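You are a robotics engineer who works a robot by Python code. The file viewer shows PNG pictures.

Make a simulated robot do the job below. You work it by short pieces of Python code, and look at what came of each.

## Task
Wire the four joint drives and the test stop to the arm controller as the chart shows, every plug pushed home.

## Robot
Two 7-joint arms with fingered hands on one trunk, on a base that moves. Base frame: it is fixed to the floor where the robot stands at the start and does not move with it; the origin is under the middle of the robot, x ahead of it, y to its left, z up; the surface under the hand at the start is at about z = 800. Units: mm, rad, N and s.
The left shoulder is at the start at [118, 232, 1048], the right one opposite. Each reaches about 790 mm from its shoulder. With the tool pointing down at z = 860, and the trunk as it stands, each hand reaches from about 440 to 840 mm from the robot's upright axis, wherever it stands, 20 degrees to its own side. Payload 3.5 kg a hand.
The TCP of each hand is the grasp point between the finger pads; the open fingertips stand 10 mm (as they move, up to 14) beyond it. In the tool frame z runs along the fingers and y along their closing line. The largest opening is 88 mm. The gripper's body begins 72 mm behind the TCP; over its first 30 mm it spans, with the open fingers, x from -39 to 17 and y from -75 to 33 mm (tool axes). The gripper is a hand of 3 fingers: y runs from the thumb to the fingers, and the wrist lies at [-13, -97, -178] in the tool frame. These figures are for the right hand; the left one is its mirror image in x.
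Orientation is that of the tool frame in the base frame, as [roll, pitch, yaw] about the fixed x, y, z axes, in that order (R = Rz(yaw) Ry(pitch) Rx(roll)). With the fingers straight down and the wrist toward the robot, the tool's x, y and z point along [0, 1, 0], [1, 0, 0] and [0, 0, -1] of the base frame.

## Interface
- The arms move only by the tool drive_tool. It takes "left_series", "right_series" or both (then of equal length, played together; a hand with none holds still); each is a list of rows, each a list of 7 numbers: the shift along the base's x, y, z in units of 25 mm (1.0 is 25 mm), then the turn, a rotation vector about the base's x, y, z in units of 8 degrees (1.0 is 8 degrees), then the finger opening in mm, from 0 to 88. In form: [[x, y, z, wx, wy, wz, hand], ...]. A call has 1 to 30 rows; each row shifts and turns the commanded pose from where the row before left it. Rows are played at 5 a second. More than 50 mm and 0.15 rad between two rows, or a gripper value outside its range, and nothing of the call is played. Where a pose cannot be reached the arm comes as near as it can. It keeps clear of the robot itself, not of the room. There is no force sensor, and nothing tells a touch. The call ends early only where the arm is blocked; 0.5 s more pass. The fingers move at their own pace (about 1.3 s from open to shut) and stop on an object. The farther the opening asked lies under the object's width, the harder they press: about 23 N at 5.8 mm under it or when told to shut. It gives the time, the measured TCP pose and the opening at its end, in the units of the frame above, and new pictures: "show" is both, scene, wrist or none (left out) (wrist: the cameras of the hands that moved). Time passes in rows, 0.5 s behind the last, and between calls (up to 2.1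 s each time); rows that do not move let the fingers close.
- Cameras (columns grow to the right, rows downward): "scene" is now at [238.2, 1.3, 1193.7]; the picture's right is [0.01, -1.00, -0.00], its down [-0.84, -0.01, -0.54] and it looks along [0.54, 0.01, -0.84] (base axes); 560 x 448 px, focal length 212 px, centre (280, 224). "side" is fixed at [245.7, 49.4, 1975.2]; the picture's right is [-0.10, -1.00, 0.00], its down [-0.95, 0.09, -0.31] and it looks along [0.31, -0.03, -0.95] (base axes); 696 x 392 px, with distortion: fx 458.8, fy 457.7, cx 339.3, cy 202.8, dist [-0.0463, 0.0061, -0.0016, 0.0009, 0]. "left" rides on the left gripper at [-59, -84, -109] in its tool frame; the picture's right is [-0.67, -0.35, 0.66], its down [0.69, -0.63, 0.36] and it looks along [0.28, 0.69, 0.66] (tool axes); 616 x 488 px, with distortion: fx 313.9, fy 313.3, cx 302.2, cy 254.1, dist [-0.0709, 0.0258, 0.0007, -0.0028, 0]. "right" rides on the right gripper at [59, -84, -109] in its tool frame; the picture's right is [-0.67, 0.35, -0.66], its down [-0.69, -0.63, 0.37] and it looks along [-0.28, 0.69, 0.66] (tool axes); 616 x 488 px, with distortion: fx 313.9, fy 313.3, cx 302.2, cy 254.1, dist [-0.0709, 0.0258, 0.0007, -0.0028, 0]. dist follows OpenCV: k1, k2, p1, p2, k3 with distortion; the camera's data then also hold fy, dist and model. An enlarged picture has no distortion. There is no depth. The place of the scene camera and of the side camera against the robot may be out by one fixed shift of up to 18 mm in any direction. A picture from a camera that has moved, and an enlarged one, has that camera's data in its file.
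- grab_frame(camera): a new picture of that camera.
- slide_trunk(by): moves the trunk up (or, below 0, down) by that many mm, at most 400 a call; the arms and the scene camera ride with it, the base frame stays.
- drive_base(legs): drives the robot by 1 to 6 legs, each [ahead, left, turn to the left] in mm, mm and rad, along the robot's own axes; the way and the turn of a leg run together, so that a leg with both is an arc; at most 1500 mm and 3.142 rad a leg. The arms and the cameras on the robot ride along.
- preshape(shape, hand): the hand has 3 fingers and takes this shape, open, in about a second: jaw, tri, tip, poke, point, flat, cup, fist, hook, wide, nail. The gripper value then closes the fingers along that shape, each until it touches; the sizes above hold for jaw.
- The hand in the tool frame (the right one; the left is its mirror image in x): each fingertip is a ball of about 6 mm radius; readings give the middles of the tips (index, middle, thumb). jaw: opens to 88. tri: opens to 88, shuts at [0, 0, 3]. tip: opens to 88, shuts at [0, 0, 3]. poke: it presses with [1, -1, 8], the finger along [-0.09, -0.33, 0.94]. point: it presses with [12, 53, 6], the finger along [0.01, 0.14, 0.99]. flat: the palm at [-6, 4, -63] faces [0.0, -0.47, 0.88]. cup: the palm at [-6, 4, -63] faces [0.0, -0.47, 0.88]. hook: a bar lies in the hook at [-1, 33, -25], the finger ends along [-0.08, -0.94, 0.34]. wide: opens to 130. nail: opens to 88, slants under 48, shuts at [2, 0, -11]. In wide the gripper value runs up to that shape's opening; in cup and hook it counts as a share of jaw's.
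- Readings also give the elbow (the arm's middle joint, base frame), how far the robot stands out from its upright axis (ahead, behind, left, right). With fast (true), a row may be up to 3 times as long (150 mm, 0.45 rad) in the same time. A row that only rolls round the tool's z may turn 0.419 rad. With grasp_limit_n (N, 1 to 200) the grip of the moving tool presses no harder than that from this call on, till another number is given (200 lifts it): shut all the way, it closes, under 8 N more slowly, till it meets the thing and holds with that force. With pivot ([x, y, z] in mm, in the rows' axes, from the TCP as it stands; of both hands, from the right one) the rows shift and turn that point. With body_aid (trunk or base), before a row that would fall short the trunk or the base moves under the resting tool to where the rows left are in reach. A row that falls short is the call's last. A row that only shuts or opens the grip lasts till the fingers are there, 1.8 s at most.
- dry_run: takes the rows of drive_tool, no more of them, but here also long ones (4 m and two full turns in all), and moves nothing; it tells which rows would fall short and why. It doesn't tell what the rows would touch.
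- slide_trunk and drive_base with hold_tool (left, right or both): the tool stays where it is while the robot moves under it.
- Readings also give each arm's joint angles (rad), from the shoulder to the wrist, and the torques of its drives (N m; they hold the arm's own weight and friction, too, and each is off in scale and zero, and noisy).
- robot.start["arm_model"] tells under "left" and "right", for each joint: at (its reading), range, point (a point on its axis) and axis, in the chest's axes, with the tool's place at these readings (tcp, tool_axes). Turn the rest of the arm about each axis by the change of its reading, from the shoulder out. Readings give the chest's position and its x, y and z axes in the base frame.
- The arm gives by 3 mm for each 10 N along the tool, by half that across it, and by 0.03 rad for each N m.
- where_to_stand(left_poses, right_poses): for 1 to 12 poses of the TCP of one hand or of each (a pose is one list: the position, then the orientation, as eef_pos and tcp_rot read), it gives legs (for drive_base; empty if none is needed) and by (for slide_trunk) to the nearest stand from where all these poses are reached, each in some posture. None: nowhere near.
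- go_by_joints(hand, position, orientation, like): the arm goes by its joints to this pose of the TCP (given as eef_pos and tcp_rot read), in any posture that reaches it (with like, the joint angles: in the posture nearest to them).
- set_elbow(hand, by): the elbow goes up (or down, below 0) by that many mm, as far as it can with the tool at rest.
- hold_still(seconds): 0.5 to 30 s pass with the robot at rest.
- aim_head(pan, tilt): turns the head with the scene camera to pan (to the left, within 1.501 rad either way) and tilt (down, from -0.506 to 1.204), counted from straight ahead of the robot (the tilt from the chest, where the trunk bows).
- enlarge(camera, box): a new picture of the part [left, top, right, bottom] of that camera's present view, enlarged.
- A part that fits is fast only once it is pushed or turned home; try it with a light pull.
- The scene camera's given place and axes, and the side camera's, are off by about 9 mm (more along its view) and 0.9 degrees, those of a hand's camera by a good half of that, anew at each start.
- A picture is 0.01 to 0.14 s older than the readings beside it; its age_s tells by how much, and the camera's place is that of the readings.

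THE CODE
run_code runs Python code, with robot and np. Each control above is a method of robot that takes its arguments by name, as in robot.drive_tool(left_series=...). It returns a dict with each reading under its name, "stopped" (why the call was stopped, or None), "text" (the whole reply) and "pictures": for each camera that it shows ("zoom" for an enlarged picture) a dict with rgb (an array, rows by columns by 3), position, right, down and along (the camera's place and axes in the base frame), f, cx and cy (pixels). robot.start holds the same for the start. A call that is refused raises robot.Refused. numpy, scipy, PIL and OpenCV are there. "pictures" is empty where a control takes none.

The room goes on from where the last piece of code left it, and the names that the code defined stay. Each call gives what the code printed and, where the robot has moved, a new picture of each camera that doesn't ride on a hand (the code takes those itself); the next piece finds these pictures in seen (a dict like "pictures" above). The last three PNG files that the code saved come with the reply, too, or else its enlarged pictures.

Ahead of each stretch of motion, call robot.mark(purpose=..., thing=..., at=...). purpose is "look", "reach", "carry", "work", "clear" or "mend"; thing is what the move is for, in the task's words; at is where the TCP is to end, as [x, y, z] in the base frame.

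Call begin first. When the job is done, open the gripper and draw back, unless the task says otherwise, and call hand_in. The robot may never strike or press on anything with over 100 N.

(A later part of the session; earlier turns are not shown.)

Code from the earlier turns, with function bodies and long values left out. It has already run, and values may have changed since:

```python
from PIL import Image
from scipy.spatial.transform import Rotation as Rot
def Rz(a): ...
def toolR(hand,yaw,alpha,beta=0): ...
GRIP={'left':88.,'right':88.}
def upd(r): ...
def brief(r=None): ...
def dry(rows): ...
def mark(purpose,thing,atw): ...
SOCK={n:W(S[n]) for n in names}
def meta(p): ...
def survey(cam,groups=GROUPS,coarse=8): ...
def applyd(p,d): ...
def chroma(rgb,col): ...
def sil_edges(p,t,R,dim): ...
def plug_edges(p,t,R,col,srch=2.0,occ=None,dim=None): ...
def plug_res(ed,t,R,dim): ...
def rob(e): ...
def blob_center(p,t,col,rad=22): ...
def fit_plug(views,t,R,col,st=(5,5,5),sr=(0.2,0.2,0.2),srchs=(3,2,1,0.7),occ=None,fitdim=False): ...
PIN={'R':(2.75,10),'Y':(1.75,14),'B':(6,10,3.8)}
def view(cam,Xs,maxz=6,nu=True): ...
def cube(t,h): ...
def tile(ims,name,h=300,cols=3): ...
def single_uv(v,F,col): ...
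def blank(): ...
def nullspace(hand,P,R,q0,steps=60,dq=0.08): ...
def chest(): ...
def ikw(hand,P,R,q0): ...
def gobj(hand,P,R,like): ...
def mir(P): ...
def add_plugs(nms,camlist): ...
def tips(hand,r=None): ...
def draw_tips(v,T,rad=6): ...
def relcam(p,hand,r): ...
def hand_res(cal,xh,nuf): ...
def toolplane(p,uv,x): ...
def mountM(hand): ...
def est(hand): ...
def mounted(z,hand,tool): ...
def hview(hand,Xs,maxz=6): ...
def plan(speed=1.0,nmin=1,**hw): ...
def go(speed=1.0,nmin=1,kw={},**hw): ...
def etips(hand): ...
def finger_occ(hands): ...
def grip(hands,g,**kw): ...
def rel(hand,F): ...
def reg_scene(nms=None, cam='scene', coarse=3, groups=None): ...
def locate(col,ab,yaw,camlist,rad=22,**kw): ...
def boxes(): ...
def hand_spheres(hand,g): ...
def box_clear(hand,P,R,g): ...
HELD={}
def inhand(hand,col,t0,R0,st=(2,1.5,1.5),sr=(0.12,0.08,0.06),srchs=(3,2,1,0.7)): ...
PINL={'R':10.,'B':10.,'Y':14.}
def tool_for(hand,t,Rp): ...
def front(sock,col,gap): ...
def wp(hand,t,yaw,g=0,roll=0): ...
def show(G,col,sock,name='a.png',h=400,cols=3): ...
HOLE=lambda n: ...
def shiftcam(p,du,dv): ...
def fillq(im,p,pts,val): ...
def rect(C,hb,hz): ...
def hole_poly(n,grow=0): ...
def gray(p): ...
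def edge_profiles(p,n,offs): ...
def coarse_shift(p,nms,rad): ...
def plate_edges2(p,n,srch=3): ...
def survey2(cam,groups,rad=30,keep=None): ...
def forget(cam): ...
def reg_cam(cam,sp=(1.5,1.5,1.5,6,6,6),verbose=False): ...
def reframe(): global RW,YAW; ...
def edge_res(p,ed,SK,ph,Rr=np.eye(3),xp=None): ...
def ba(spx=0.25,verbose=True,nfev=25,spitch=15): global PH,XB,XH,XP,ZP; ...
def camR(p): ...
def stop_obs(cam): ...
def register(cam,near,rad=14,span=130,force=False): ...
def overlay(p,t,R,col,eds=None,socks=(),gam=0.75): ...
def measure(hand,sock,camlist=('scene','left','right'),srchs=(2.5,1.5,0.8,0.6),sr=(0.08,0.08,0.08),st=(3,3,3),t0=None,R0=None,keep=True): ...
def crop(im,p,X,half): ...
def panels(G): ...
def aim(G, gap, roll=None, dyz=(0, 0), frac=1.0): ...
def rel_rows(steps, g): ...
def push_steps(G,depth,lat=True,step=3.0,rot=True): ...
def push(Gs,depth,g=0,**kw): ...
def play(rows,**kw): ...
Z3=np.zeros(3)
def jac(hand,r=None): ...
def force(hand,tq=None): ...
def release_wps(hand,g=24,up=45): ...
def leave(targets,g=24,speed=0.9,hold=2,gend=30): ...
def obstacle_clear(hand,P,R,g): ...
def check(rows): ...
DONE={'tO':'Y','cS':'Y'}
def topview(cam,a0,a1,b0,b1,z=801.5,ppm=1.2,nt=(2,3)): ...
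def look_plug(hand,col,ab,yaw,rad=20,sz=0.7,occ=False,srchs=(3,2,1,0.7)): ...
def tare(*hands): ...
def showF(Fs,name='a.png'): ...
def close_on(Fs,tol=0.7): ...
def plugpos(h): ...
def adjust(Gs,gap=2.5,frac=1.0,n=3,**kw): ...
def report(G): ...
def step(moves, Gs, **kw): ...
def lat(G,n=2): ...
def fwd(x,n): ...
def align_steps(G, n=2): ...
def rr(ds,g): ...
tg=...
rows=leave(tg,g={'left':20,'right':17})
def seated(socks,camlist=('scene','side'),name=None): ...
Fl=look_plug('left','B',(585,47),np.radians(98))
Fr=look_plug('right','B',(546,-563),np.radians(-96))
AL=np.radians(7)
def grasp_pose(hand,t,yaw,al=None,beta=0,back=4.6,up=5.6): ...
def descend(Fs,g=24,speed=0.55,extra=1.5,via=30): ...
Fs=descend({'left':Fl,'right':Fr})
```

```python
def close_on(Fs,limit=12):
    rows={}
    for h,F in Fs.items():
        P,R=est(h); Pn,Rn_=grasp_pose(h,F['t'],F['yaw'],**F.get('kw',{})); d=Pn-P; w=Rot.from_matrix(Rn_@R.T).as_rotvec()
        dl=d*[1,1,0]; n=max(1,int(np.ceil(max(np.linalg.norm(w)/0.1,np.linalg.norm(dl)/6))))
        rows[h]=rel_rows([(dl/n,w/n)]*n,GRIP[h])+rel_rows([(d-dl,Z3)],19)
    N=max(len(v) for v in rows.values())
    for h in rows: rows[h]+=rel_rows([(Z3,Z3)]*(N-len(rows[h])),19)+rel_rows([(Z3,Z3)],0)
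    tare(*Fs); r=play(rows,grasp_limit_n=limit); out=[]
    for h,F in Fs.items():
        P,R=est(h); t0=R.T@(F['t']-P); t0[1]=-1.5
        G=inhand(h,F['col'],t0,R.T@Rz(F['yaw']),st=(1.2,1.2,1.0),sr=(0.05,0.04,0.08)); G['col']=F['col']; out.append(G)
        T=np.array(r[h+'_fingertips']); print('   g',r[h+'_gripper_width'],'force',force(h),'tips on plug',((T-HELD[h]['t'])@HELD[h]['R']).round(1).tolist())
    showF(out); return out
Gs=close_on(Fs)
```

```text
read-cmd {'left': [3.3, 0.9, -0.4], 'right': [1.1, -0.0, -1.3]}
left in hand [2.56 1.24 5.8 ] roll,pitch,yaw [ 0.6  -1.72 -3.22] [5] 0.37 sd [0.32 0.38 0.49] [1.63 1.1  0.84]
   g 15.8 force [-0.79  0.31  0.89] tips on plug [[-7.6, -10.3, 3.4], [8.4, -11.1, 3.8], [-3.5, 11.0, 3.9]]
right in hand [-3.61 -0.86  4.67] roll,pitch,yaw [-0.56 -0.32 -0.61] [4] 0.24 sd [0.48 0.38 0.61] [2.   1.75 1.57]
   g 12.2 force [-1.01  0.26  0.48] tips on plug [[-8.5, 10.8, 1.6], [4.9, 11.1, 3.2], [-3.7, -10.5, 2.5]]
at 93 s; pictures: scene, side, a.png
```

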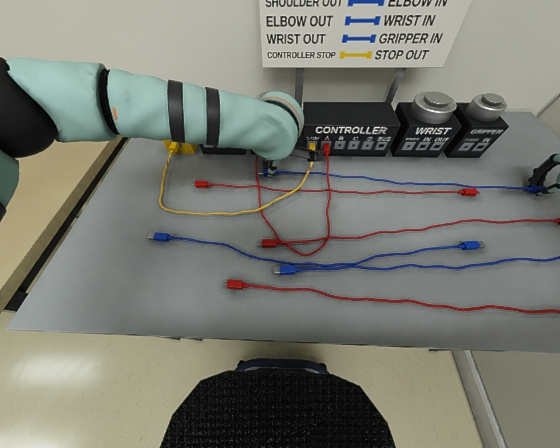

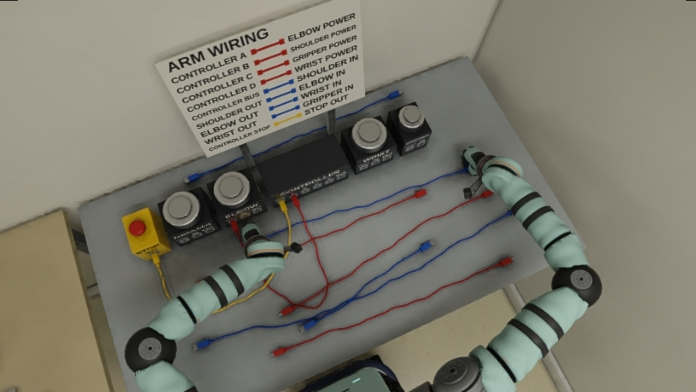

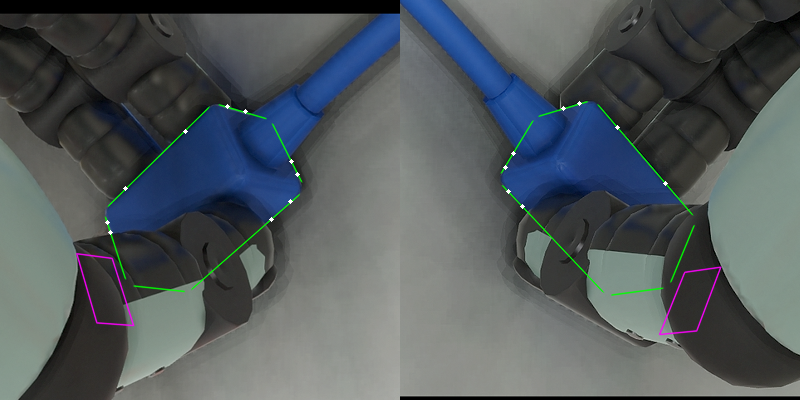

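```python
PINL['B']=10.3; PIN['B']=(6,10.3,4.1)
pl,pr=plugpos('left'),plugpos('right')
tl=front('eO','B',6); tr=front('wI','B',6)
Lw=[wp('left',pl+[0,-10,22],95),wp('left',pl+[8,-25,36],55),wp('left',tl+[-16,3,5],5),wp('left',tl,0)]
Rw=[wp('right',pr+[3,12,40],-92),wp('right',[570,-450,900],-55),wp('right',tr+[-30,-15,30],-8),wp('right',tr+[-10,0,2],0),wp('right',tr,0)]
def carry(purpose_thing,speed=0.8,**hw):
    rows=plan(speed=speed,**hw); txt=dry(rows); print(len(next(iter(rows.values()))),txt.split('\n')[0],check(rows))
    if 'short' in txt: raise RuntimeError(txt)
    mark('carry',purpose_thing,next(iter(hw.values()))[-1][0]); r=play(rows); tare(*hw)
    for h in hw: print(h,'q',np.array(r[h+'_joint angles']))
def look(**hs):
    out=[]
    for h,s in hs.items():
        G=measure(h,s); G['read']=est(h)[0]; report(G); out.append(G)
    tile(sum([panels(G) for G in out],[]),'a.png',h=400 if len(out)==1 else 330); return out
carry('blue cable to ELBOW OUT and WRIST IN',left=Lw,right=Rw)
GL,GR=look(left='eO',right='wI')
```

```text
17 every row is in reach {'left': (np.float64(10.2), 16), 'right': (np.float64(13.4), 16), 'hands': 257, 'span': 594}
read-cmd {'left': [1.6, -1.7, -0.8], 'right': [0.0, 0.8, -0.0]}
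left q [ 1.67  0.58 -1.13  1.04  2.19 -1.26 -0.52]
right q [ 1.31  1.03 -0.65  0.91  2.45 -1.86 -0.91]
left eO tip-socket [-7.81 -3.24 -0.44] +- [0.09 0.18 0.22] rpy [ 2.2  -0.69  0.23] +- [0.76 0.5  0.36] n [6, 5, 3] rms 0.35
   in hand [2.66 1.21 5.71] [ 2.85 -2.55 -3.15] tool [625.66   4.54 839.63] vs read [-0.19 -0.77 -0.35] [('scene', ['eP', 'eI', 'eO', 'cS', 'cA']), ('left', ['eI', 'eO']), ('right', ['eI', 'eO', 'cS', 'cA'])]
   F [0. 0. 0.] g 15.8 tips on plug [[-7.7, -10.2, 3.8], [8.3, -11.0, 4.1], [-3.5, 11.1, 3.5]]
right wI tip-socket [-6.62  0.02 -1.19] +- [0.09 0.31 0.27] rpy [-4.16  3.07 -0.17] +- [1.67 0.54 0.61] n [4, 2, 4] rms 0.3
   in hand [-3.94 -0.95  4.92] [-4.83  2.99 -0.28] tool [ 625.62 -329.28  839.48] vs read [ 0.12 -0.6  -0.99] [('scene', ['eP', 'eI', 'eO', 'cS', 'cA', 'cU', 'wP', 'wO', 'gP']), ('left', ['eI', 'eO', 'cU', 'wP', 'wI', 'wO']), ('right', ['eI', 'eO', 'cS', 'cA', 'wI', 'wO'])]
   F [0. 0. 0.] g 11.2 tips on plug [[-8.9, 10.7, 2.1], [4.6, 11.2, 2.5], [-4.5, -11.7, 1.6]]
at 97 s; pictures: scene, side, a.png
```

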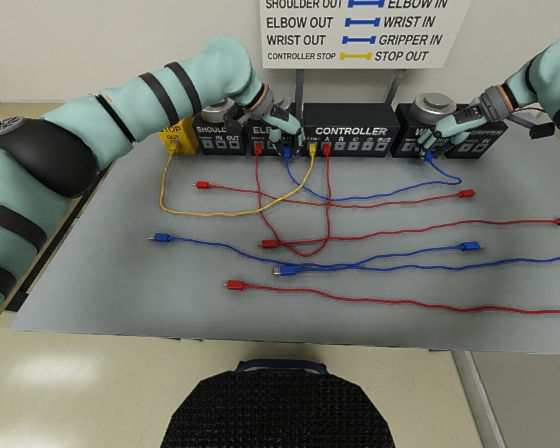

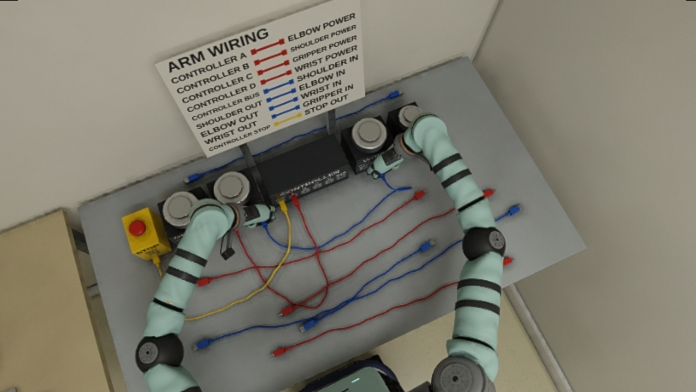

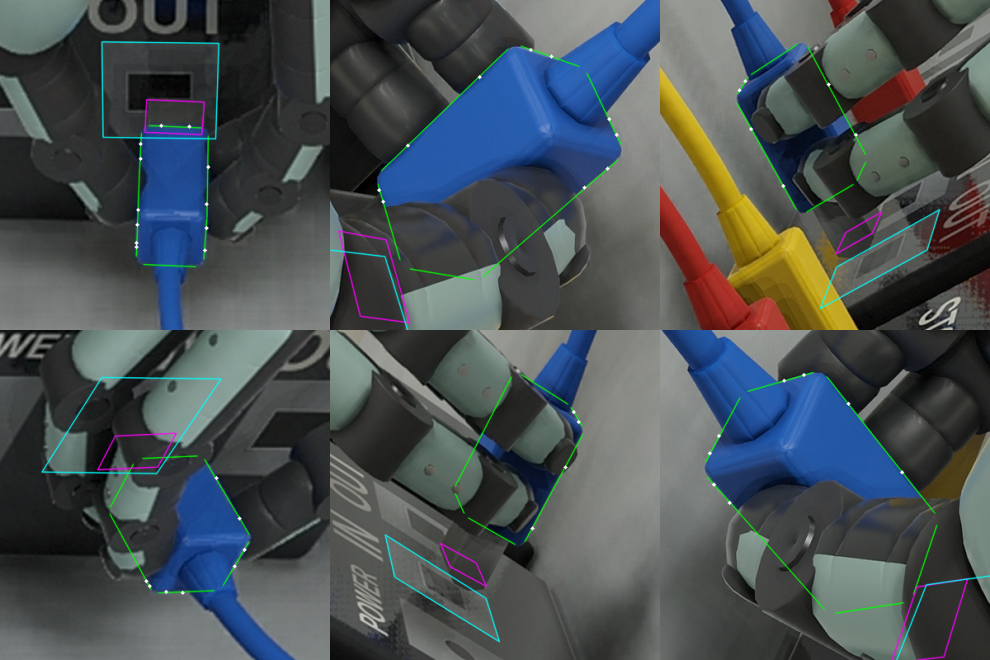

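```python
GL,GR=adjust([GL,GR],gap=2.2)
```

```text
read-cmd {'left': [0.7, -0.7, -0.2], 'right': [-0.3, -0.3, -1.2]}
left eO tip-socket [-2.1   1.44 -0.67] +- [0.09 0.19 0.23] rpy [ 0.78 -0.59 -0.7 ] +- [0.75 0.49 0.37] n [6, 5, 3] rms 0.54
   in hand [2.55 1.22 5.62] [ 3.27 -2.92 -3.49] tool [631.55   9.83 839.35] vs read [ 0.94 -0.06 -2.03] [('scene', ['eP', 'eI', 'eO', 'cS', 'cA']), ('left', ['eI', 'eO', 'cA']), ('right', ['eI', 'eO', 'cS', 'cA'])]
   asked [5.68 3.55 0.73] tool miss [ 0.2   1.74 -1.01] F [ 0.69  0.34 -0.29] g 16.0 tips on plug [[-7.5, -10.2, 3.8], [8.5, -10.9, 4.0], [-3.4, 11.1, 3.3]]
right wI tip-socket [-2.31 -0.93 -0.57] +- [0.09 0.33 0.25] rpy [ 1.39 -0.94 -0.2 ] +- [1.08 0.57 0.68] n [3, 3, 4] rms 0.25
   in hand [-3.35 -1.76  4.63] [-3.5   1.84 -0.77] tool [ 630.3  -329.78  838.11] vs read [ 1.    0.44 -0.86] [('scene', ['eP', 'eI', 'eO', 'cS', 'cA', 'cU', 'wP', 'wI', 'wO', 'gP']), ('left', ['eI', 'eO', 'cA', 'cU', 'wP', 'wI', 'wO']), ('right', ['eI', 'eO', 'cS', 'cA', 'wI', 'wO'])]
   asked [ 4.15 -0.46 -0.3 ] tool miss [ 0.53 -0.04 -1.07] F [-0.76  0.37  0.22] g 11.3 tips on plug [[-8.9, 10.4, 0.7], [5.6, 11.9, 3.1], [-3.7, -10.8, 1.8]]
at 99 s; pictures: scene, side, a.png
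```

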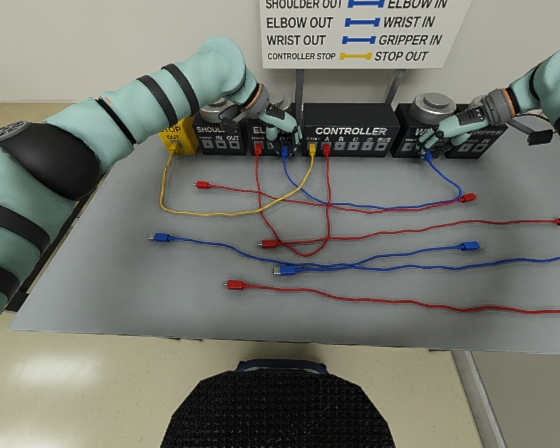

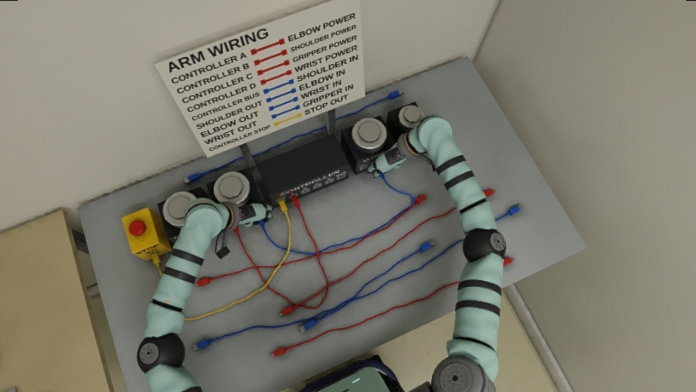

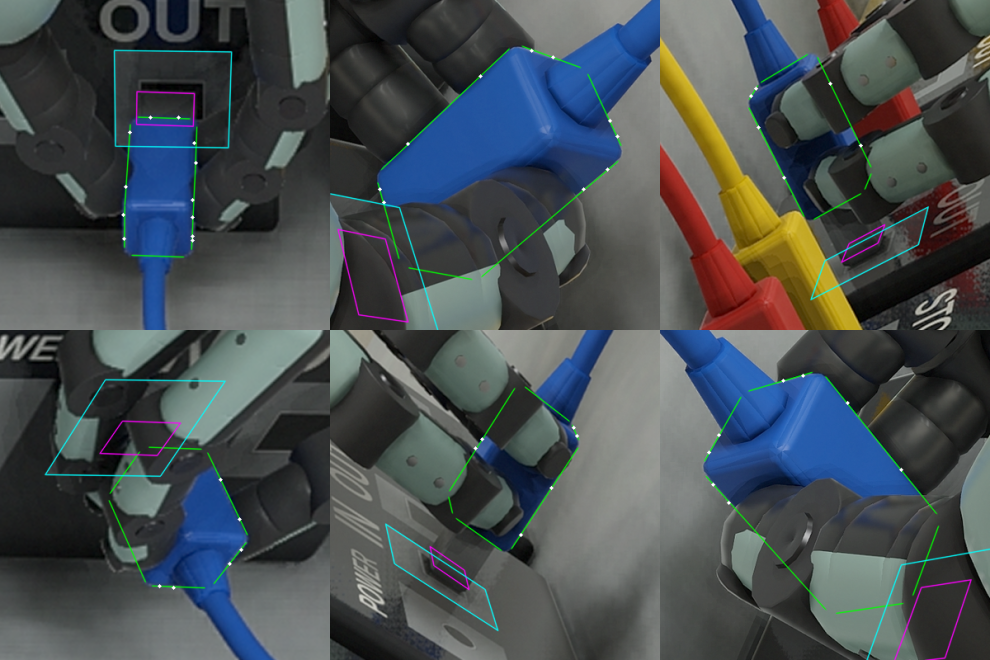

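```python
mark('work','blue plugs into ELBOW OUT and WRIST IN',aim(GL,-10)[0])
GL,GR=step({'left':lat(GL)+fwd(-GL['err'][0]+3,3),'right':lat(GR)+fwd(-GR['err'][0]+3,3)},[GL,GR])
```

```text
read-cmd {'left': [1.1, -1.1, -0.6], 'right': [-0.9, 1.0, -0.4]}
left eO tip-socket [ 1.47  0.21 -0.04] +- [0.09 0.19 0.24] rpy [-0.45  0.2   0.84] +- [0.73 0.5  0.37] n [7, 5, 3] rms 0.51
   in hand [1.55 0.96 5.78] [ 2.13 -2.14 -1.93] tool [636.12   7.76 840.56] vs read [-0.02 -0.23 -1.05] [('scene', ['eP', 'eI', 'eO', 'cS', 'cA']), ('left', ['eI', 'eO', 'cA']), ('right', ['eP', 'eO', 'cS', 'cA'])]
   F [ 3.13 -0.37 -1.16] g 15.5 tips on plug [[-6.8, -10.2, 3.8], [7.7, -10.9, 4.1], [-2.8, 11.2, 4.3]]
right wI tip-socket [1.   0.09 0.02] +- [0.09 0.31 0.22] rpy [ 0.46 -0.13 -2.02] +- [1.09 0.5  0.62] n [4, 3, 4] rms 0.36
   in hand [-2.46 -1.47  4.93] [-4.46  2.65 -2.54] tool [ 634.44 -328.3   839.47] vs read [ 0.46 -0.3  -0.88] [('scene', ['eP', 'eI', 'eO', 'cS', 'cA', 'cU', 'wP', 'wO', 'gP']), ('left', ['eI', 'eO', 'cA', 'cU', 'wP', 'wI']), ('right', ['eP', 'eO', 'cS', 'cA', 'wI', 'wO'])]
   F [ 4.41  0.38 -1.09] g 10.9 tips on plug [[-7.9, 10.7, 1.6], [7.3, 11.2, 4.2], [-3.2, -10.6, 1.4]]
at 100 s; pictures: scene, side, a.png
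```

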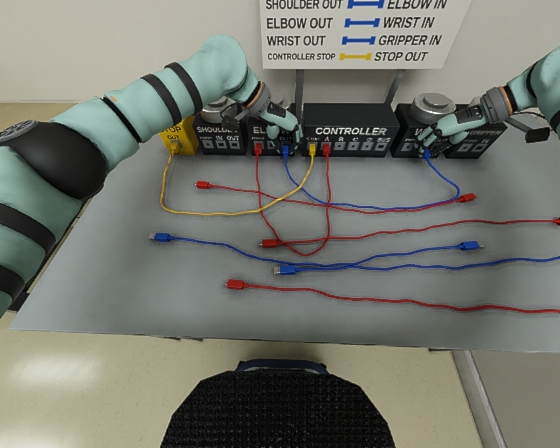

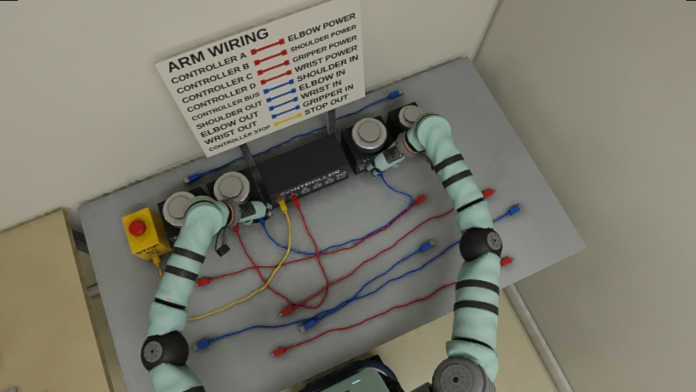

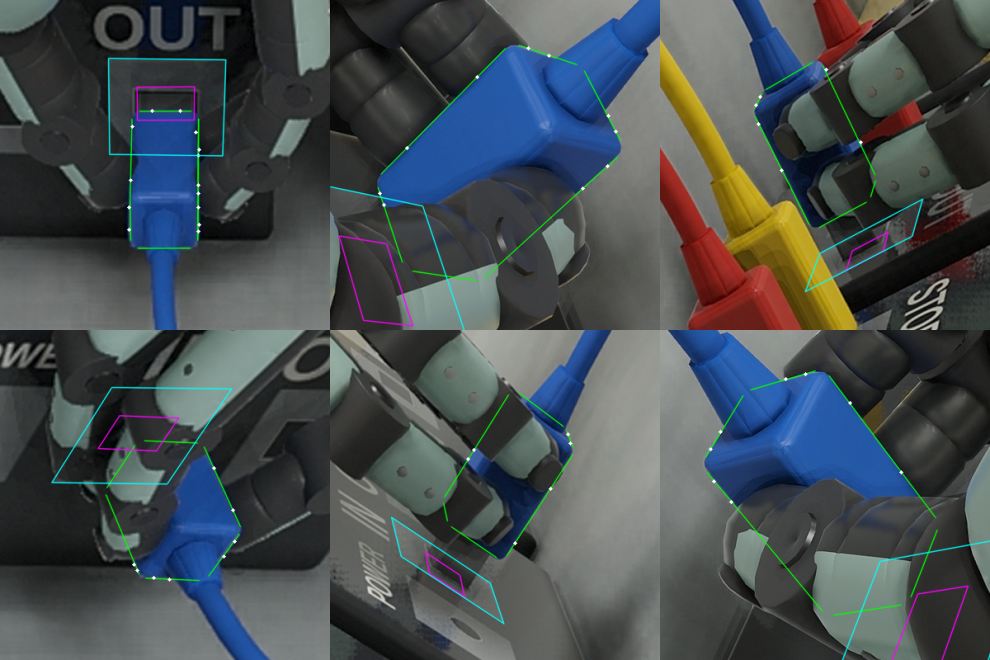

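```python
GL,GR=step({'left':fwd(1,1)+fwd(13.5,5),'right':[np.array([1,-0.5,0])]+fwd(13.5,5)},[GL,GR],grasp_limit_n=200)
```

```text
read-cmd {'left': [-3.9, -1.9, 0.9], 'right': [-4.6, 0.8, 1.0]}
left eO tip-socket [ 6.31  0.41 -0.02] +- [0.11 0.31 0.28] rpy [0.69 3.14 4.53] +- [0.84 0.55 0.57] n [4, 4, 3] rms 0.56
   in hand [-3.01  1.23  6.17] [3.75 0.5  2.08] tool [645.58   6.97 842.54] vs read [-0.08 -0.28 -0.53] [('scene', ['eP', 'eI', 'eO', 'cS', 'cA']), ('left', ['eI', 'eO', 'cA']), ('right', ['cS', 'cA'])]
   F [13.76  2.32  1.75] g 12.3 tips on plug [[-2.7, -9.6, 4.1], [9.6, -11.0, 5.3], [-2.5, 10.7, 3.9]]
right wI tip-socket [10.07 -0.15  0.03] +- [0.08 0.31 0.21] rpy [-0.12  1.72 -0.59] +- [1.08 0.45 0.61] n [4, 3, 4] rms 0.25
   in hand [-0.49 -0.79  5.03] [-4.95  4.47 -1.43] tool [ 645.44 -329.84  840.64] vs read [ 0.59 -1.14 -1.1 ] [('scene', ['eP', 'eI', 'eO', 'cS', 'cA', 'cU', 'wP', 'wI', 'wO', 'gP']), ('left', ['eI', 'eO', 'cA', 'cU', 'wP', 'wI']), ('right', ['cS', 'cA', 'cU', 'wI', 'wO'])]
   F [18.13 -0.32 -1.37] g 8.8 tips on plug [[-5.2, 10.2, 1.5], [9.3, 10.4, 5.0], [-3.2, -9.6, 1.3]]
at 102 s; pictures: scene, side, a.png
```

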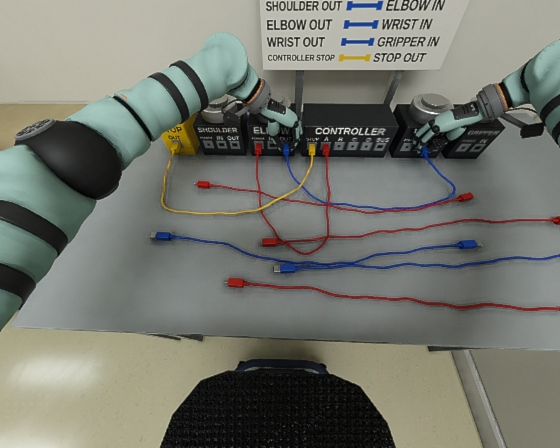

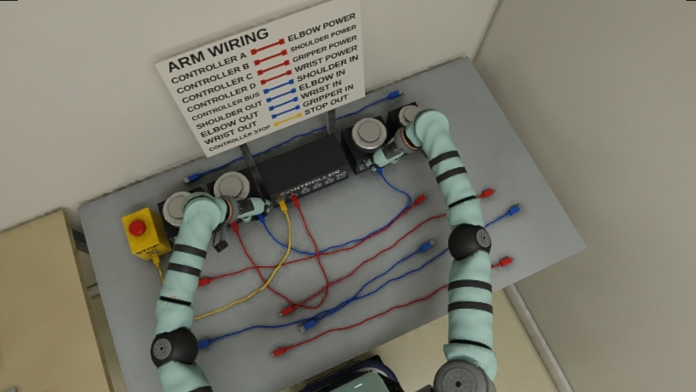

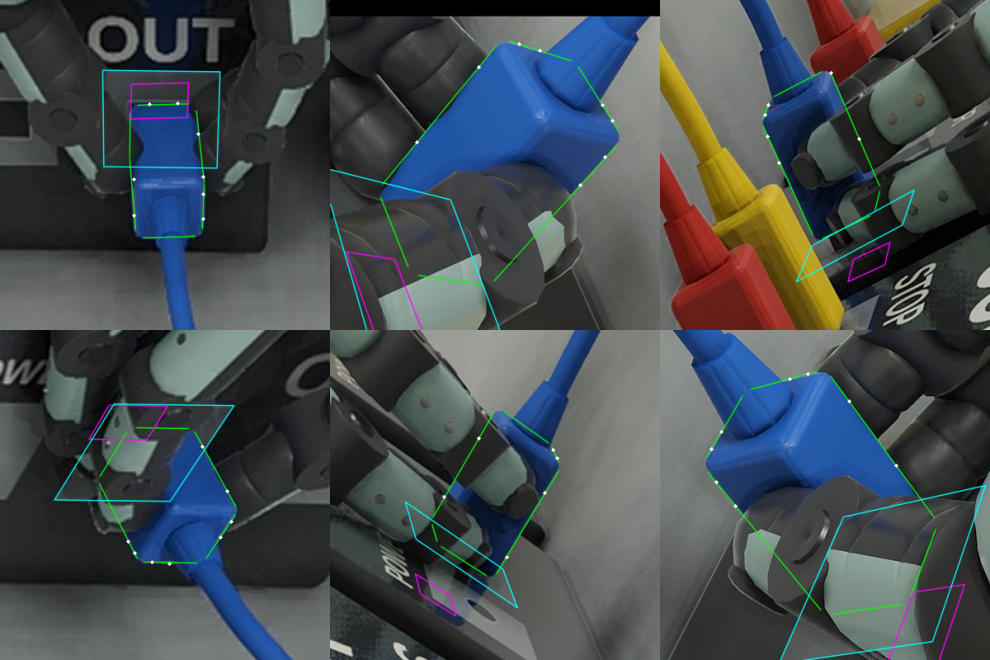

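```python
mark('work','blue plug in ELBOW OUT gripped farther back',est('left')[0]+[-8,1,-2])
rows={'left':rr([[-3.5,0.5,-0.3]],0)+rr([[-2,0.3,-0.5],[-4,0.3,-0.7],[-4,0.2,-0.5],[0,0,0]],18)+rr([[0,0,0]],0),'right':rr([[-2,0,0]]*4+[[0,0,0]]*2,0)}
r=play(rows); 
P,R=est('left'); HELD['left']['t']=R.T@(GL['t']-P-[0,0,-0.8]); P,R=est('right'); HELD['right']['t']=R.T@(GR['t']-P-[0.5,-0.5,-1])
GL,GR=look(left='eO',right='wI')
```

```text
read-cmd {'left': [2.2, 1.0, -1.2], 'right': [1.0, 0.9, -0.8]}
left eO tip-socket [ 5.76  0.23 -0.07] +- [0.1  0.18 0.28] rpy [ 1.02 -0.25  1.15] +- [0.76 0.66 0.38] n [7, 4, 2] rms 0.38
   in hand [3.64 4.18 4.05] [ 4.05 -2.77 -1.88] tool [638.3   10.69 838.28] vs read [ 0.09 -0.68 -0.7 ] [('scene', ['eP', 'eI', 'eO', 'cS', 'cA']), ('left', ['eI', 'eO', 'cA']), ('right', ['eO', 'cS', 'cA'])]
   F [-1.7  -1.04 -1.13] g 13.2 tips on plug [[-9.2, -10.5, 0.8], [5.3, -9.1, 1.9], [-4.4, 10.4, 2.5]]
right wI tip-socket [10.   -0.16 -0.08] +- [0.09 0.34 0.24] rpy [ 0.35  0.21 -1.4 ] +- [1.46 0.49 0.65] n [4, 2, 4] rms 0.21
   in hand [-2.72 -0.74  4.82] [-4.58  3.01 -2.09] tool [ 643.21 -329.54  839.3 ] vs read [ 0.79 -0.96 -0.65] [('scene', ['eP', 'eI', 'eO', 'cS', 'cA', 'cU', 'wP', 'wI', 'gP']), ('left', ['eI', 'eO', 'cA', 'cU', 'wP', 'wI', 'wO']), ('right', ['eO', 'cS', 'cA', 'cU', 'wI', 'wO'])]
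   F [-1.6   0.28 -1.03] g 8.7 tips on plug [[-3.6, 10.6, 1.7], [7.1, 10.4, 4.1], [-3.2, -10.2, 0.9]]
at 105 s; pictures: scene, side, a.png
```

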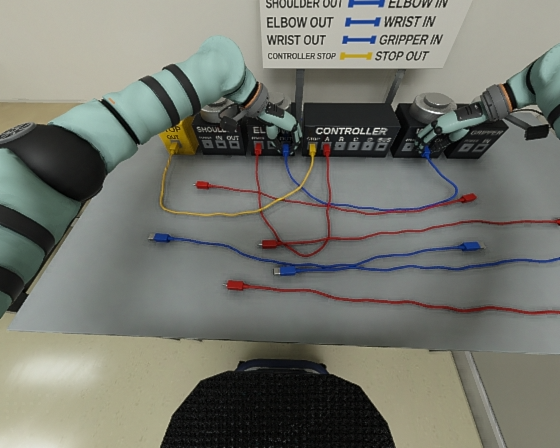

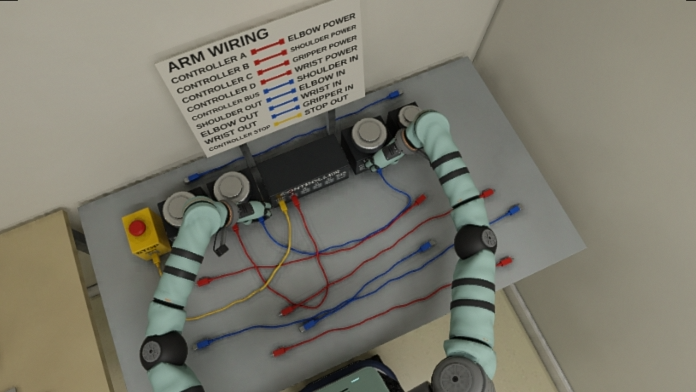

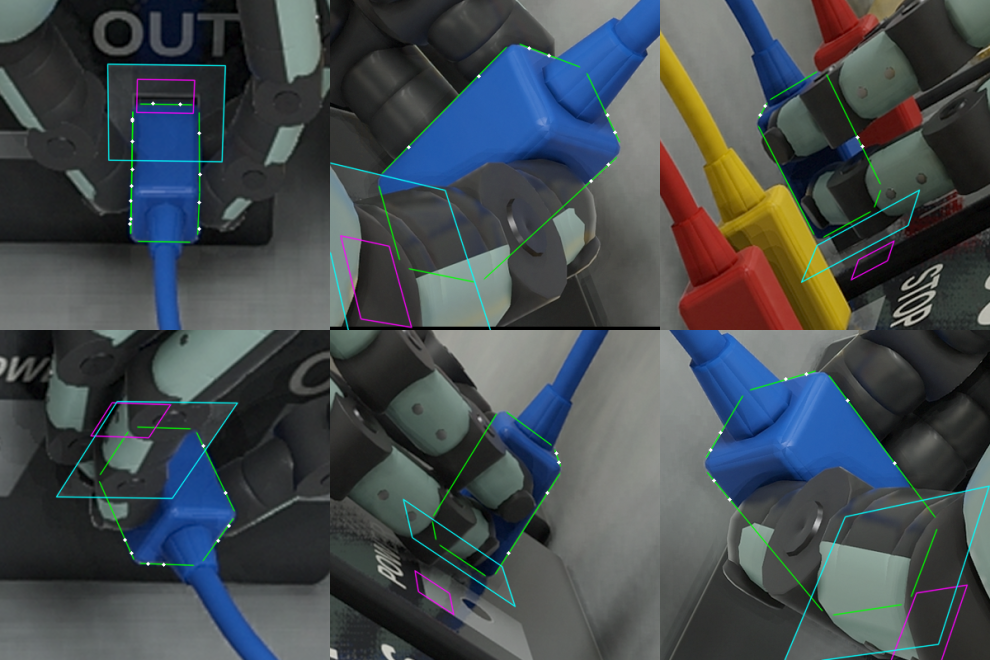

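```python
mark('work','blue plug pressed home in ELBOW OUT',est('left')[0]+[6,0,0])
GL,GR=step({'left':[np.array([2.7,0.1,-0.25])]*4,'right':fwd(1.0,4)},[GL,GR])
```

```text
read-cmd {'left': [-2.2, -1.1, 0.4], 'right': [0.2, 0.8, -0.6]}
left eO tip-socket [6.51 0.47 0.03] +- [0.1  0.22 0.24] rpy [ 0.44 -0.19  5.12] +- [0.9  0.49 0.43] n [5, 4, 3] rms 0.57
   in hand [-1.36  3.89  3.79] [ 3.41 -3.08  2.48] tool [644.2    9.24 838.54] vs read [-0.45 -0.5  -1.1 ] [('scene', ['eP', 'eI', 'eO', 'cS', 'cA']), ('left', ['eI', 'eO', 'cA']), ('right', ['eP', 'eI', 'cS', 'cA'])]
   F [12.53 -0.13 -0.27] g 13.3 tips on plug [[-5.0, -10.3, 0.8], [9.5, -10.2, 3.4], [-2.0, 10.1, 1.5]]
right wI tip-socket [ 9.97 -0.17 -0.08] +- [0.09 0.34 0.24] rpy [ 0.63  0.43 -1.62] +- [1.47 0.49 0.65] n [4, 2, 4] rms 0.24
   in hand [-3.12 -0.77  5.13] [-4.29  3.27 -2.28] tool [ 642.72 -329.45  839.62] vs read [ 0.15 -0.73 -0.52] [('scene', ['eP', 'eI', 'eO', 'cS', 'cA', 'cU', 'wP', 'wI', 'wO', 'gP']), ('left', ['eI', 'eO', 'cA', 'cU', 'wP', 'wI', 'gP']), ('right', ['eP', 'eI', 'cS', 'cA', 'cU', 'wI', 'wO'])]
   F [-6.57  0.65  0.13] g 8.7 tips on plug [[-4.1, 10.6, 1.9], [6.6, 10.5, 4.3], [-3.6, -10.2, 1.2]]
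at 106 s; pictures: scene, side, a.png
```

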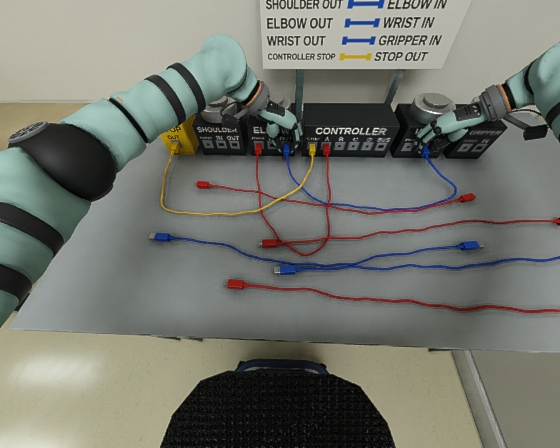

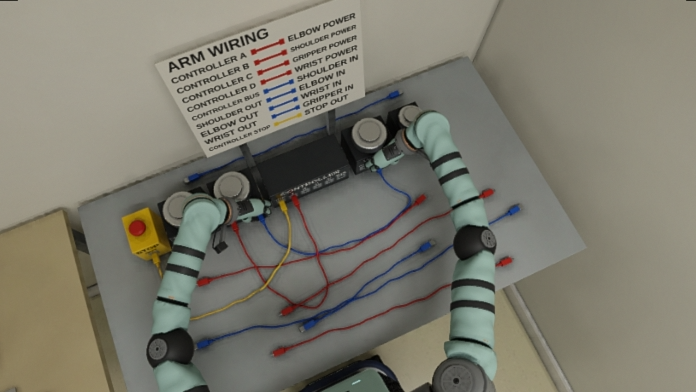

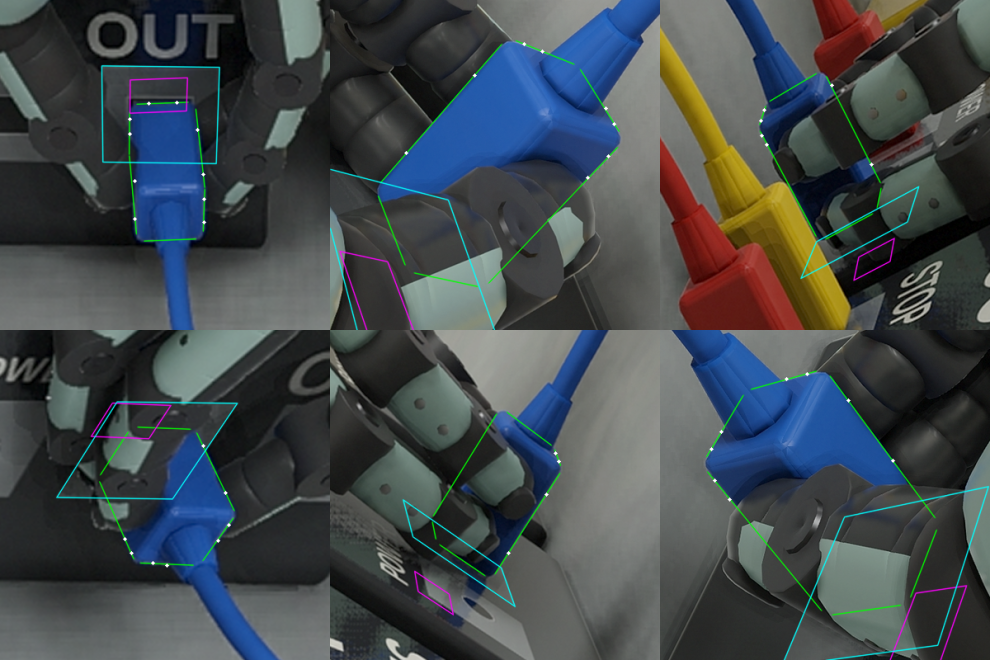

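```python
GL,GR=step({'left':[np.array([0,1.2,0]),np.array([0.3,1.2,0]),np.array([0.7,0.6,0]),np.array([1.0,0,0])],'right':fwd(2.0,4)},[GL,GR])
```

```text
read-cmd {'left': [-2.8, -1.3, 1.0], 'right': [-1.2, 0.8, 0.0]}
left eO tip-socket [10.16  0.57  0.03] +- [0.09 0.18 0.24] rpy [ 2.05  0.42 -0.13] +- [0.76 0.49 0.35] n [7, 4, 3] rms 0.41
   in hand [0.33 4.28 3.95] [ 5.08 -2.25 -2.6 ] tool [646.05  11.86 838.83] vs read [-0.   -0.59 -1.39] [('scene', ['eP', 'eI', 'eO', 'cS', 'cA']), ('left', ['eI', 'eO', 'cA']), ('right', ['eP', 'eI', 'cS', 'cA'])]
   F [10.19  1.58  1.21] g 13.3 tips on plug [[-5.8, -10.4, 1.0], [8.4, -10.4, 4.0], [-2.2, 10.1, 1.9]]
right wI tip-socket [ 9.96 -0.17 -0.03] +- [0.09 0.34 0.25] rpy [ 0.89  0.57 -1.75] +- [1.44 0.5  0.64] n [4, 2, 4] rms 0.19
   in hand [-2.03 -0.65  5.08] [-4.03  3.36 -2.53] tool [ 643.8  -329.53  839.86] vs read [ 0.54 -0.87 -0.95] [('scene', ['eP', 'eI', 'eO', 'cS', 'cA', 'cU', 'wP', 'wI', 'wO', 'gP']), ('left', ['eI', 'eO', 'cA', 'cU', 'wP', 'wI', 'wO']), ('right', ['eP', 'eI', 'cS', 'cA', 'cU', 'wI', 'wO'])]
   F [ 1.73 -0.21  0.16] g 8.7 tips on plug [[-3.1, 10.5, 2.0], [7.7, 10.7, 4.2], [-3.8, -10.7, 1.5]]
at 108 s; pictures: scene, side, a.png
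```

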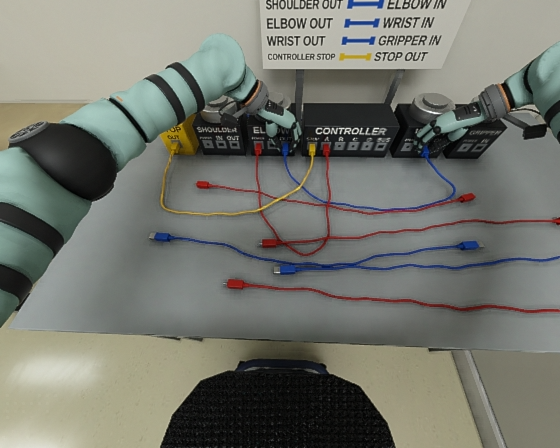

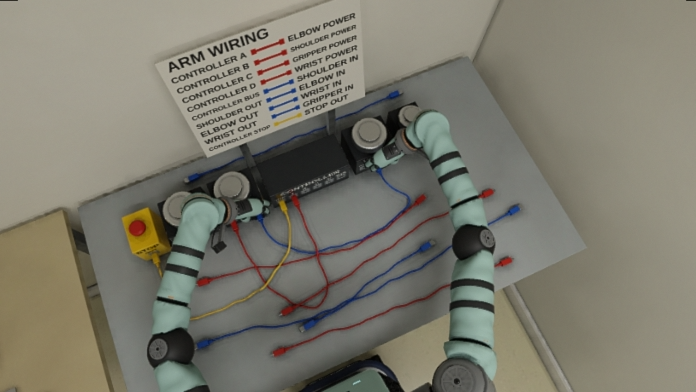

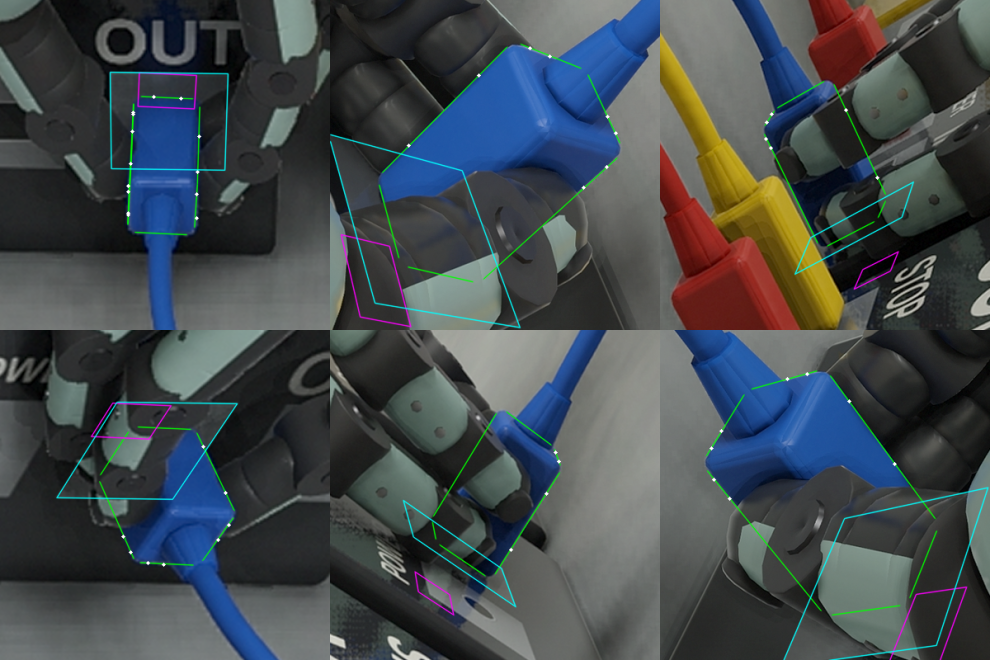

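```python
mark('work','light pull on the blue plug in ELBOW OUT',est('left')[0]-[3,0,0])
GL,=step({'left':[np.array([-2.4,-0.3,0])]*3,'right':fwd(-1.5,3)},[GL]); print(force('right'))
```

```text
read-cmd {'left': [2.3, 0.5, 0.2], 'right': [0.5, 1.0, -0.3]}
left eO tip-socket [10.07  0.63  0.24] +- [0.1  0.18 0.28] rpy [ 1.31 -0.67 -0.82] +- [0.8  0.64 0.38] n [7, 4, 2] rms 0.48
   in hand [2.38 4.45 3.96] [ 4.39 -3.12 -3.71] tool [643.86  12.27 838.4 ] vs read [-0.1  -1.07 -0.95] [('scene', ['eP', 'eI', 'eO', 'cS', 'cA']), ('left', ['eI', 'eO', 'cA']), ('right', ['eP', 'eI', 'cS', 'cA'])]
   F [-0.35  0.38 -1.59] g 13.2 tips on plug [[-7.6, -10.4, 0.9], [8.0, -11.5, 1.9], [-3.2, 9.4, 2.2]]
[ 2.94 -0.69 -0.22]
at 108 s; pictures: scene, side, a.png
```

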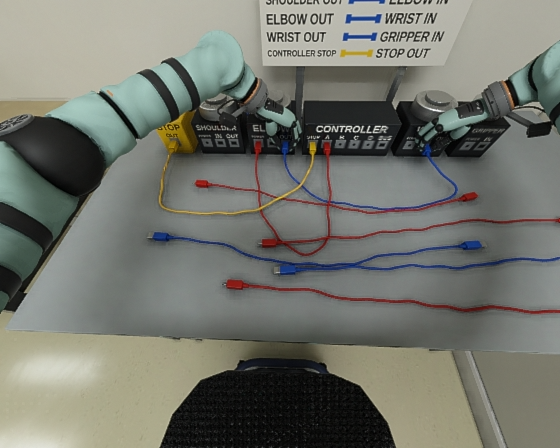

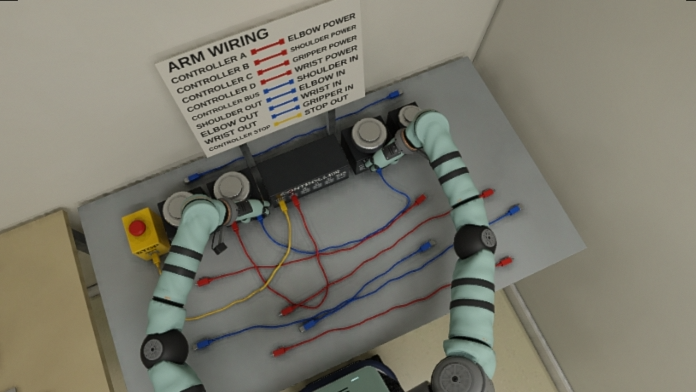

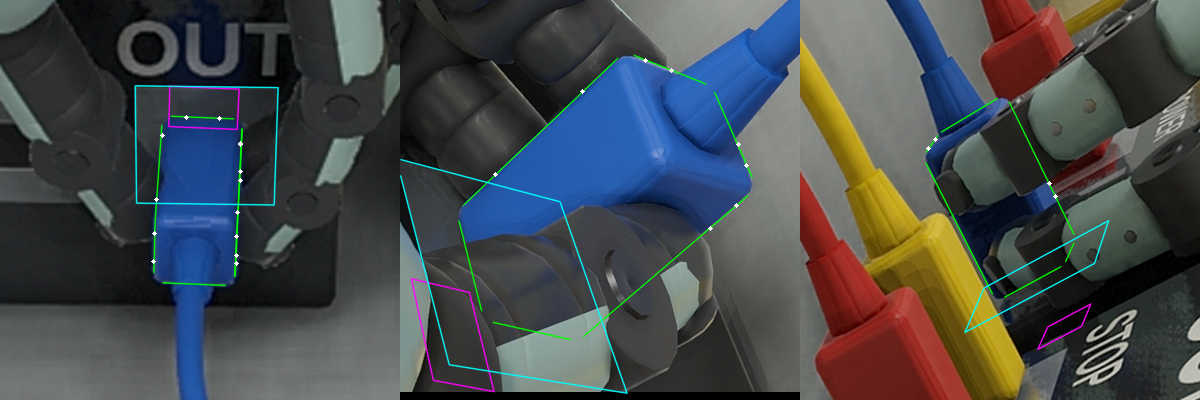

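```python
r=play({'left':rr([[-1.3,0,0]]*2,0),'right':rr([[-0.7,0,0]]*2,0)}); print(force('left'),force('right'))
DONE.update(eO='B',wI='B')
tg={'left':[(np.array([540,195,895.]),toolR('left',np.radians(80),AL),26)],'right':[(np.array([520,-385,895.]),toolR('right',np.radians(-75),AL),26)]}
rows=leave(tg,g={'left':28,'right':22}); txt=dry(rows); print(len(rows['left']),txt.split('\n')[0],check(rows)); assert 'short' not in txt
mark('clear','blue cable; on to the red cable for CONTROLLER B - SHOULDER POWER',tg['left'][-1][0])
r=play(rows); brief()
seated(['eO','wI'],('scene',))
Image.fromarray(topview('scene',250,690,-640,400,nt=(2,4))).save('a.png')
Fl=look_plug('left','R',(546,205),np.radians(82)); Fr=look_plug('right','R',(525,-398),np.radians(-70),rad=28); showF([Fl,Fr],'b.png')
```

```text
read-cmd {'left': [3.6, -0.0, 0.1], 'right': [1.4, 1.2, -1.2]}
[-2.78 -0.54 -2.31] [-2.61  0.53 -1.11]
15 every row is in reach {'left': (np.float64(-6.9), 0), 'right': (np.float64(1.8), 0), 'hands': 263, 'span': 580}
read-cmd {'left': [2.6, -0.4, -1.0], 'right': [-0.6, 0.6, -1.9]}
left [538.95 194.61 894.  ] g 26.4 q [ 1.89  1.3  -1.49  2.07  1.51 -1.37  1.5 ] elb [ 291.28  449.07 1117.9 ]
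right [ 518.94 -385.61  895.  ] g 26.2 q [ 0.94  1.81 -0.64  1.98  1.72 -1.04  0.65] elb [ 161.35 -521.35 1101.3 ]
base [-24.3   -4.41] 1.06 t 114.0 stopped None
eO gap 0.76 +- 0.48 [0.79 0.  ] [ 0.67  0.09 -1.5 ] [4] 0.33
wI gap 0.82 +- 0.33 [ 0.66 -0.24] [ 1.29 -0.94 -1.35] [6] 0.34
left R [548.7  200.67 806.14] 84.6 [6] 0.3 sd [0.26 0.19 0.49] hand off [-10.81  -1.32  82.18]
right R [ 524.94 -400.51  806.08] -73.1 [6] 0.23 sd [0.3  0.18 0.51] hand off [-7.02 10.12 82.62]
at 114 s; pictures: scene, side, a.png, b.png
```

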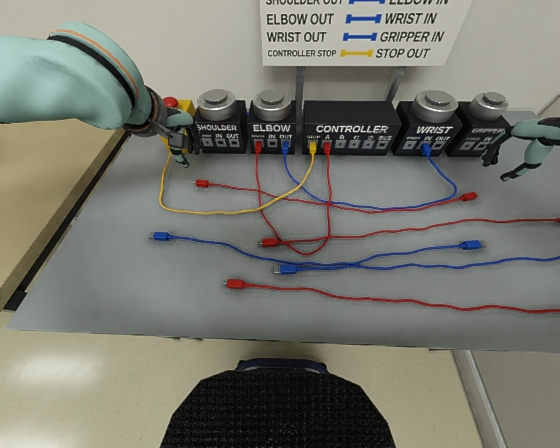

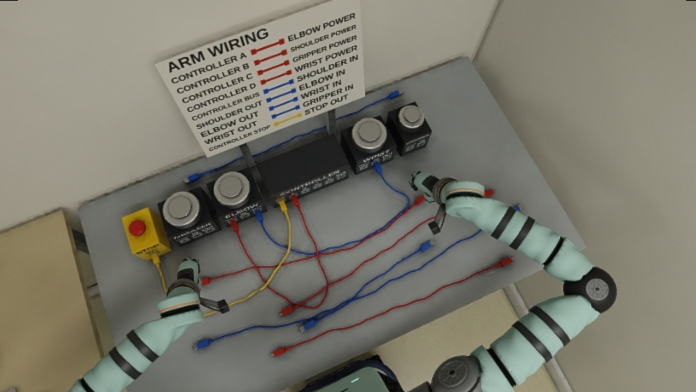

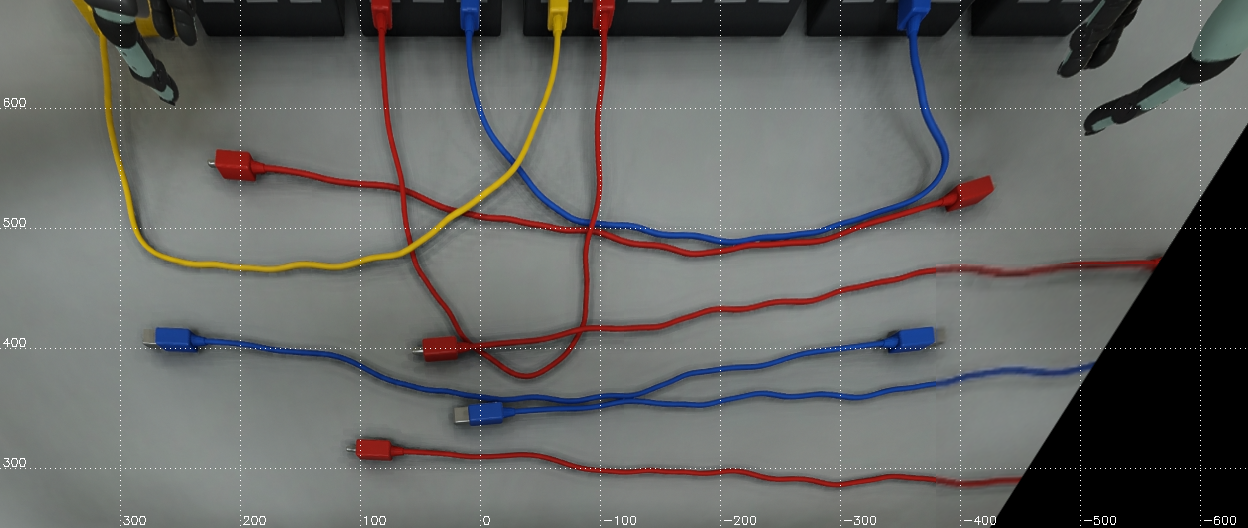

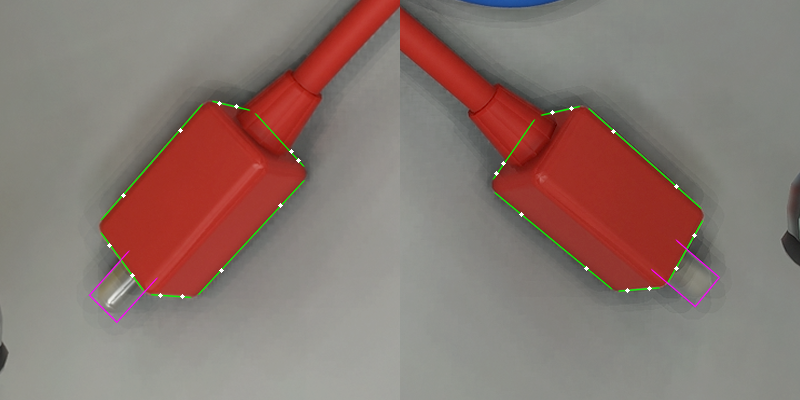

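```python
def pick(Fs,thing,g=24,**kw):
    h0=next(iter(Fs)); mark('reach',thing,grasp_pose(h0,Fs[h0]['t'],Fs[h0]['yaw'])[0])
    F2=descend(Fs,g=g,**kw)
    ok=all(F['n'][0]>=3 and F['rms']<0.8 and np.linalg.norm(F['off'])<6 and np.linalg.norm(F['t']-Fs[h]['t'])<4 for h,F in F2.items())
    if not ok: print('NOT CLOSED'); return F2
    close_on(F2); return F2
Fs=pick({'left':Fl,'right':Fr},'red cable for CONTROLLER B - SHOULDER POWER')
```

```text
every row is in reach {'left': (np.float64(70.3), 4), 'right': (np.float64(95.0), 4), 'hands': 431, 'span': 592}
read-cmd {'left': [1.2, -1.3, 0.3], 'right': [-0.4, -0.1, -1.7]}
left R [548.68 201.36 806.52] 85.0 [5] 0.24 sd [0.33 0.28 0.42] hand off [-1.36 -1.65  2.35]
right R [ 525.52 -401.    806.11] -73.1 [4] 0.27 sd [0.49 0.18 0.54] hand off [-0.35 -0.29  1.64]
read-cmd {'left': [2.1, -0.3, -0.7], 'right': [0.2, 1.1, -1.0]}
left in hand [ 3.12 -0.49  4.97] roll,pitch,yaw [ 0.46 -0.45 -2.07] [4] 0.25 sd [0.5  0.32 0.63] [1.8  1.75 1.4 ]
   g 10.4 force [-0.64  0.34  0.64] tips on plug [[-7.9, -10.8, 1.4], [6.0, -11.1, 2.5], [-3.3, 11.0, 2.5]]
right in hand [-4.56  0.03  6.67] roll,pitch,yaw [-0.56  0.03 -1.35] [4] 0.23 sd [0.58 0.2  0.6 ] [2.02 1.76 1.61]
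   g 10.9 force [-0.46 -0.16  0.56] tips on plug [[-10.5, 9.9, 2.6], [3.7, 11.2, 4.0], [-5.1, -11.6, 4.2]]
at 117 s; pictures: scene, side, a.png
```

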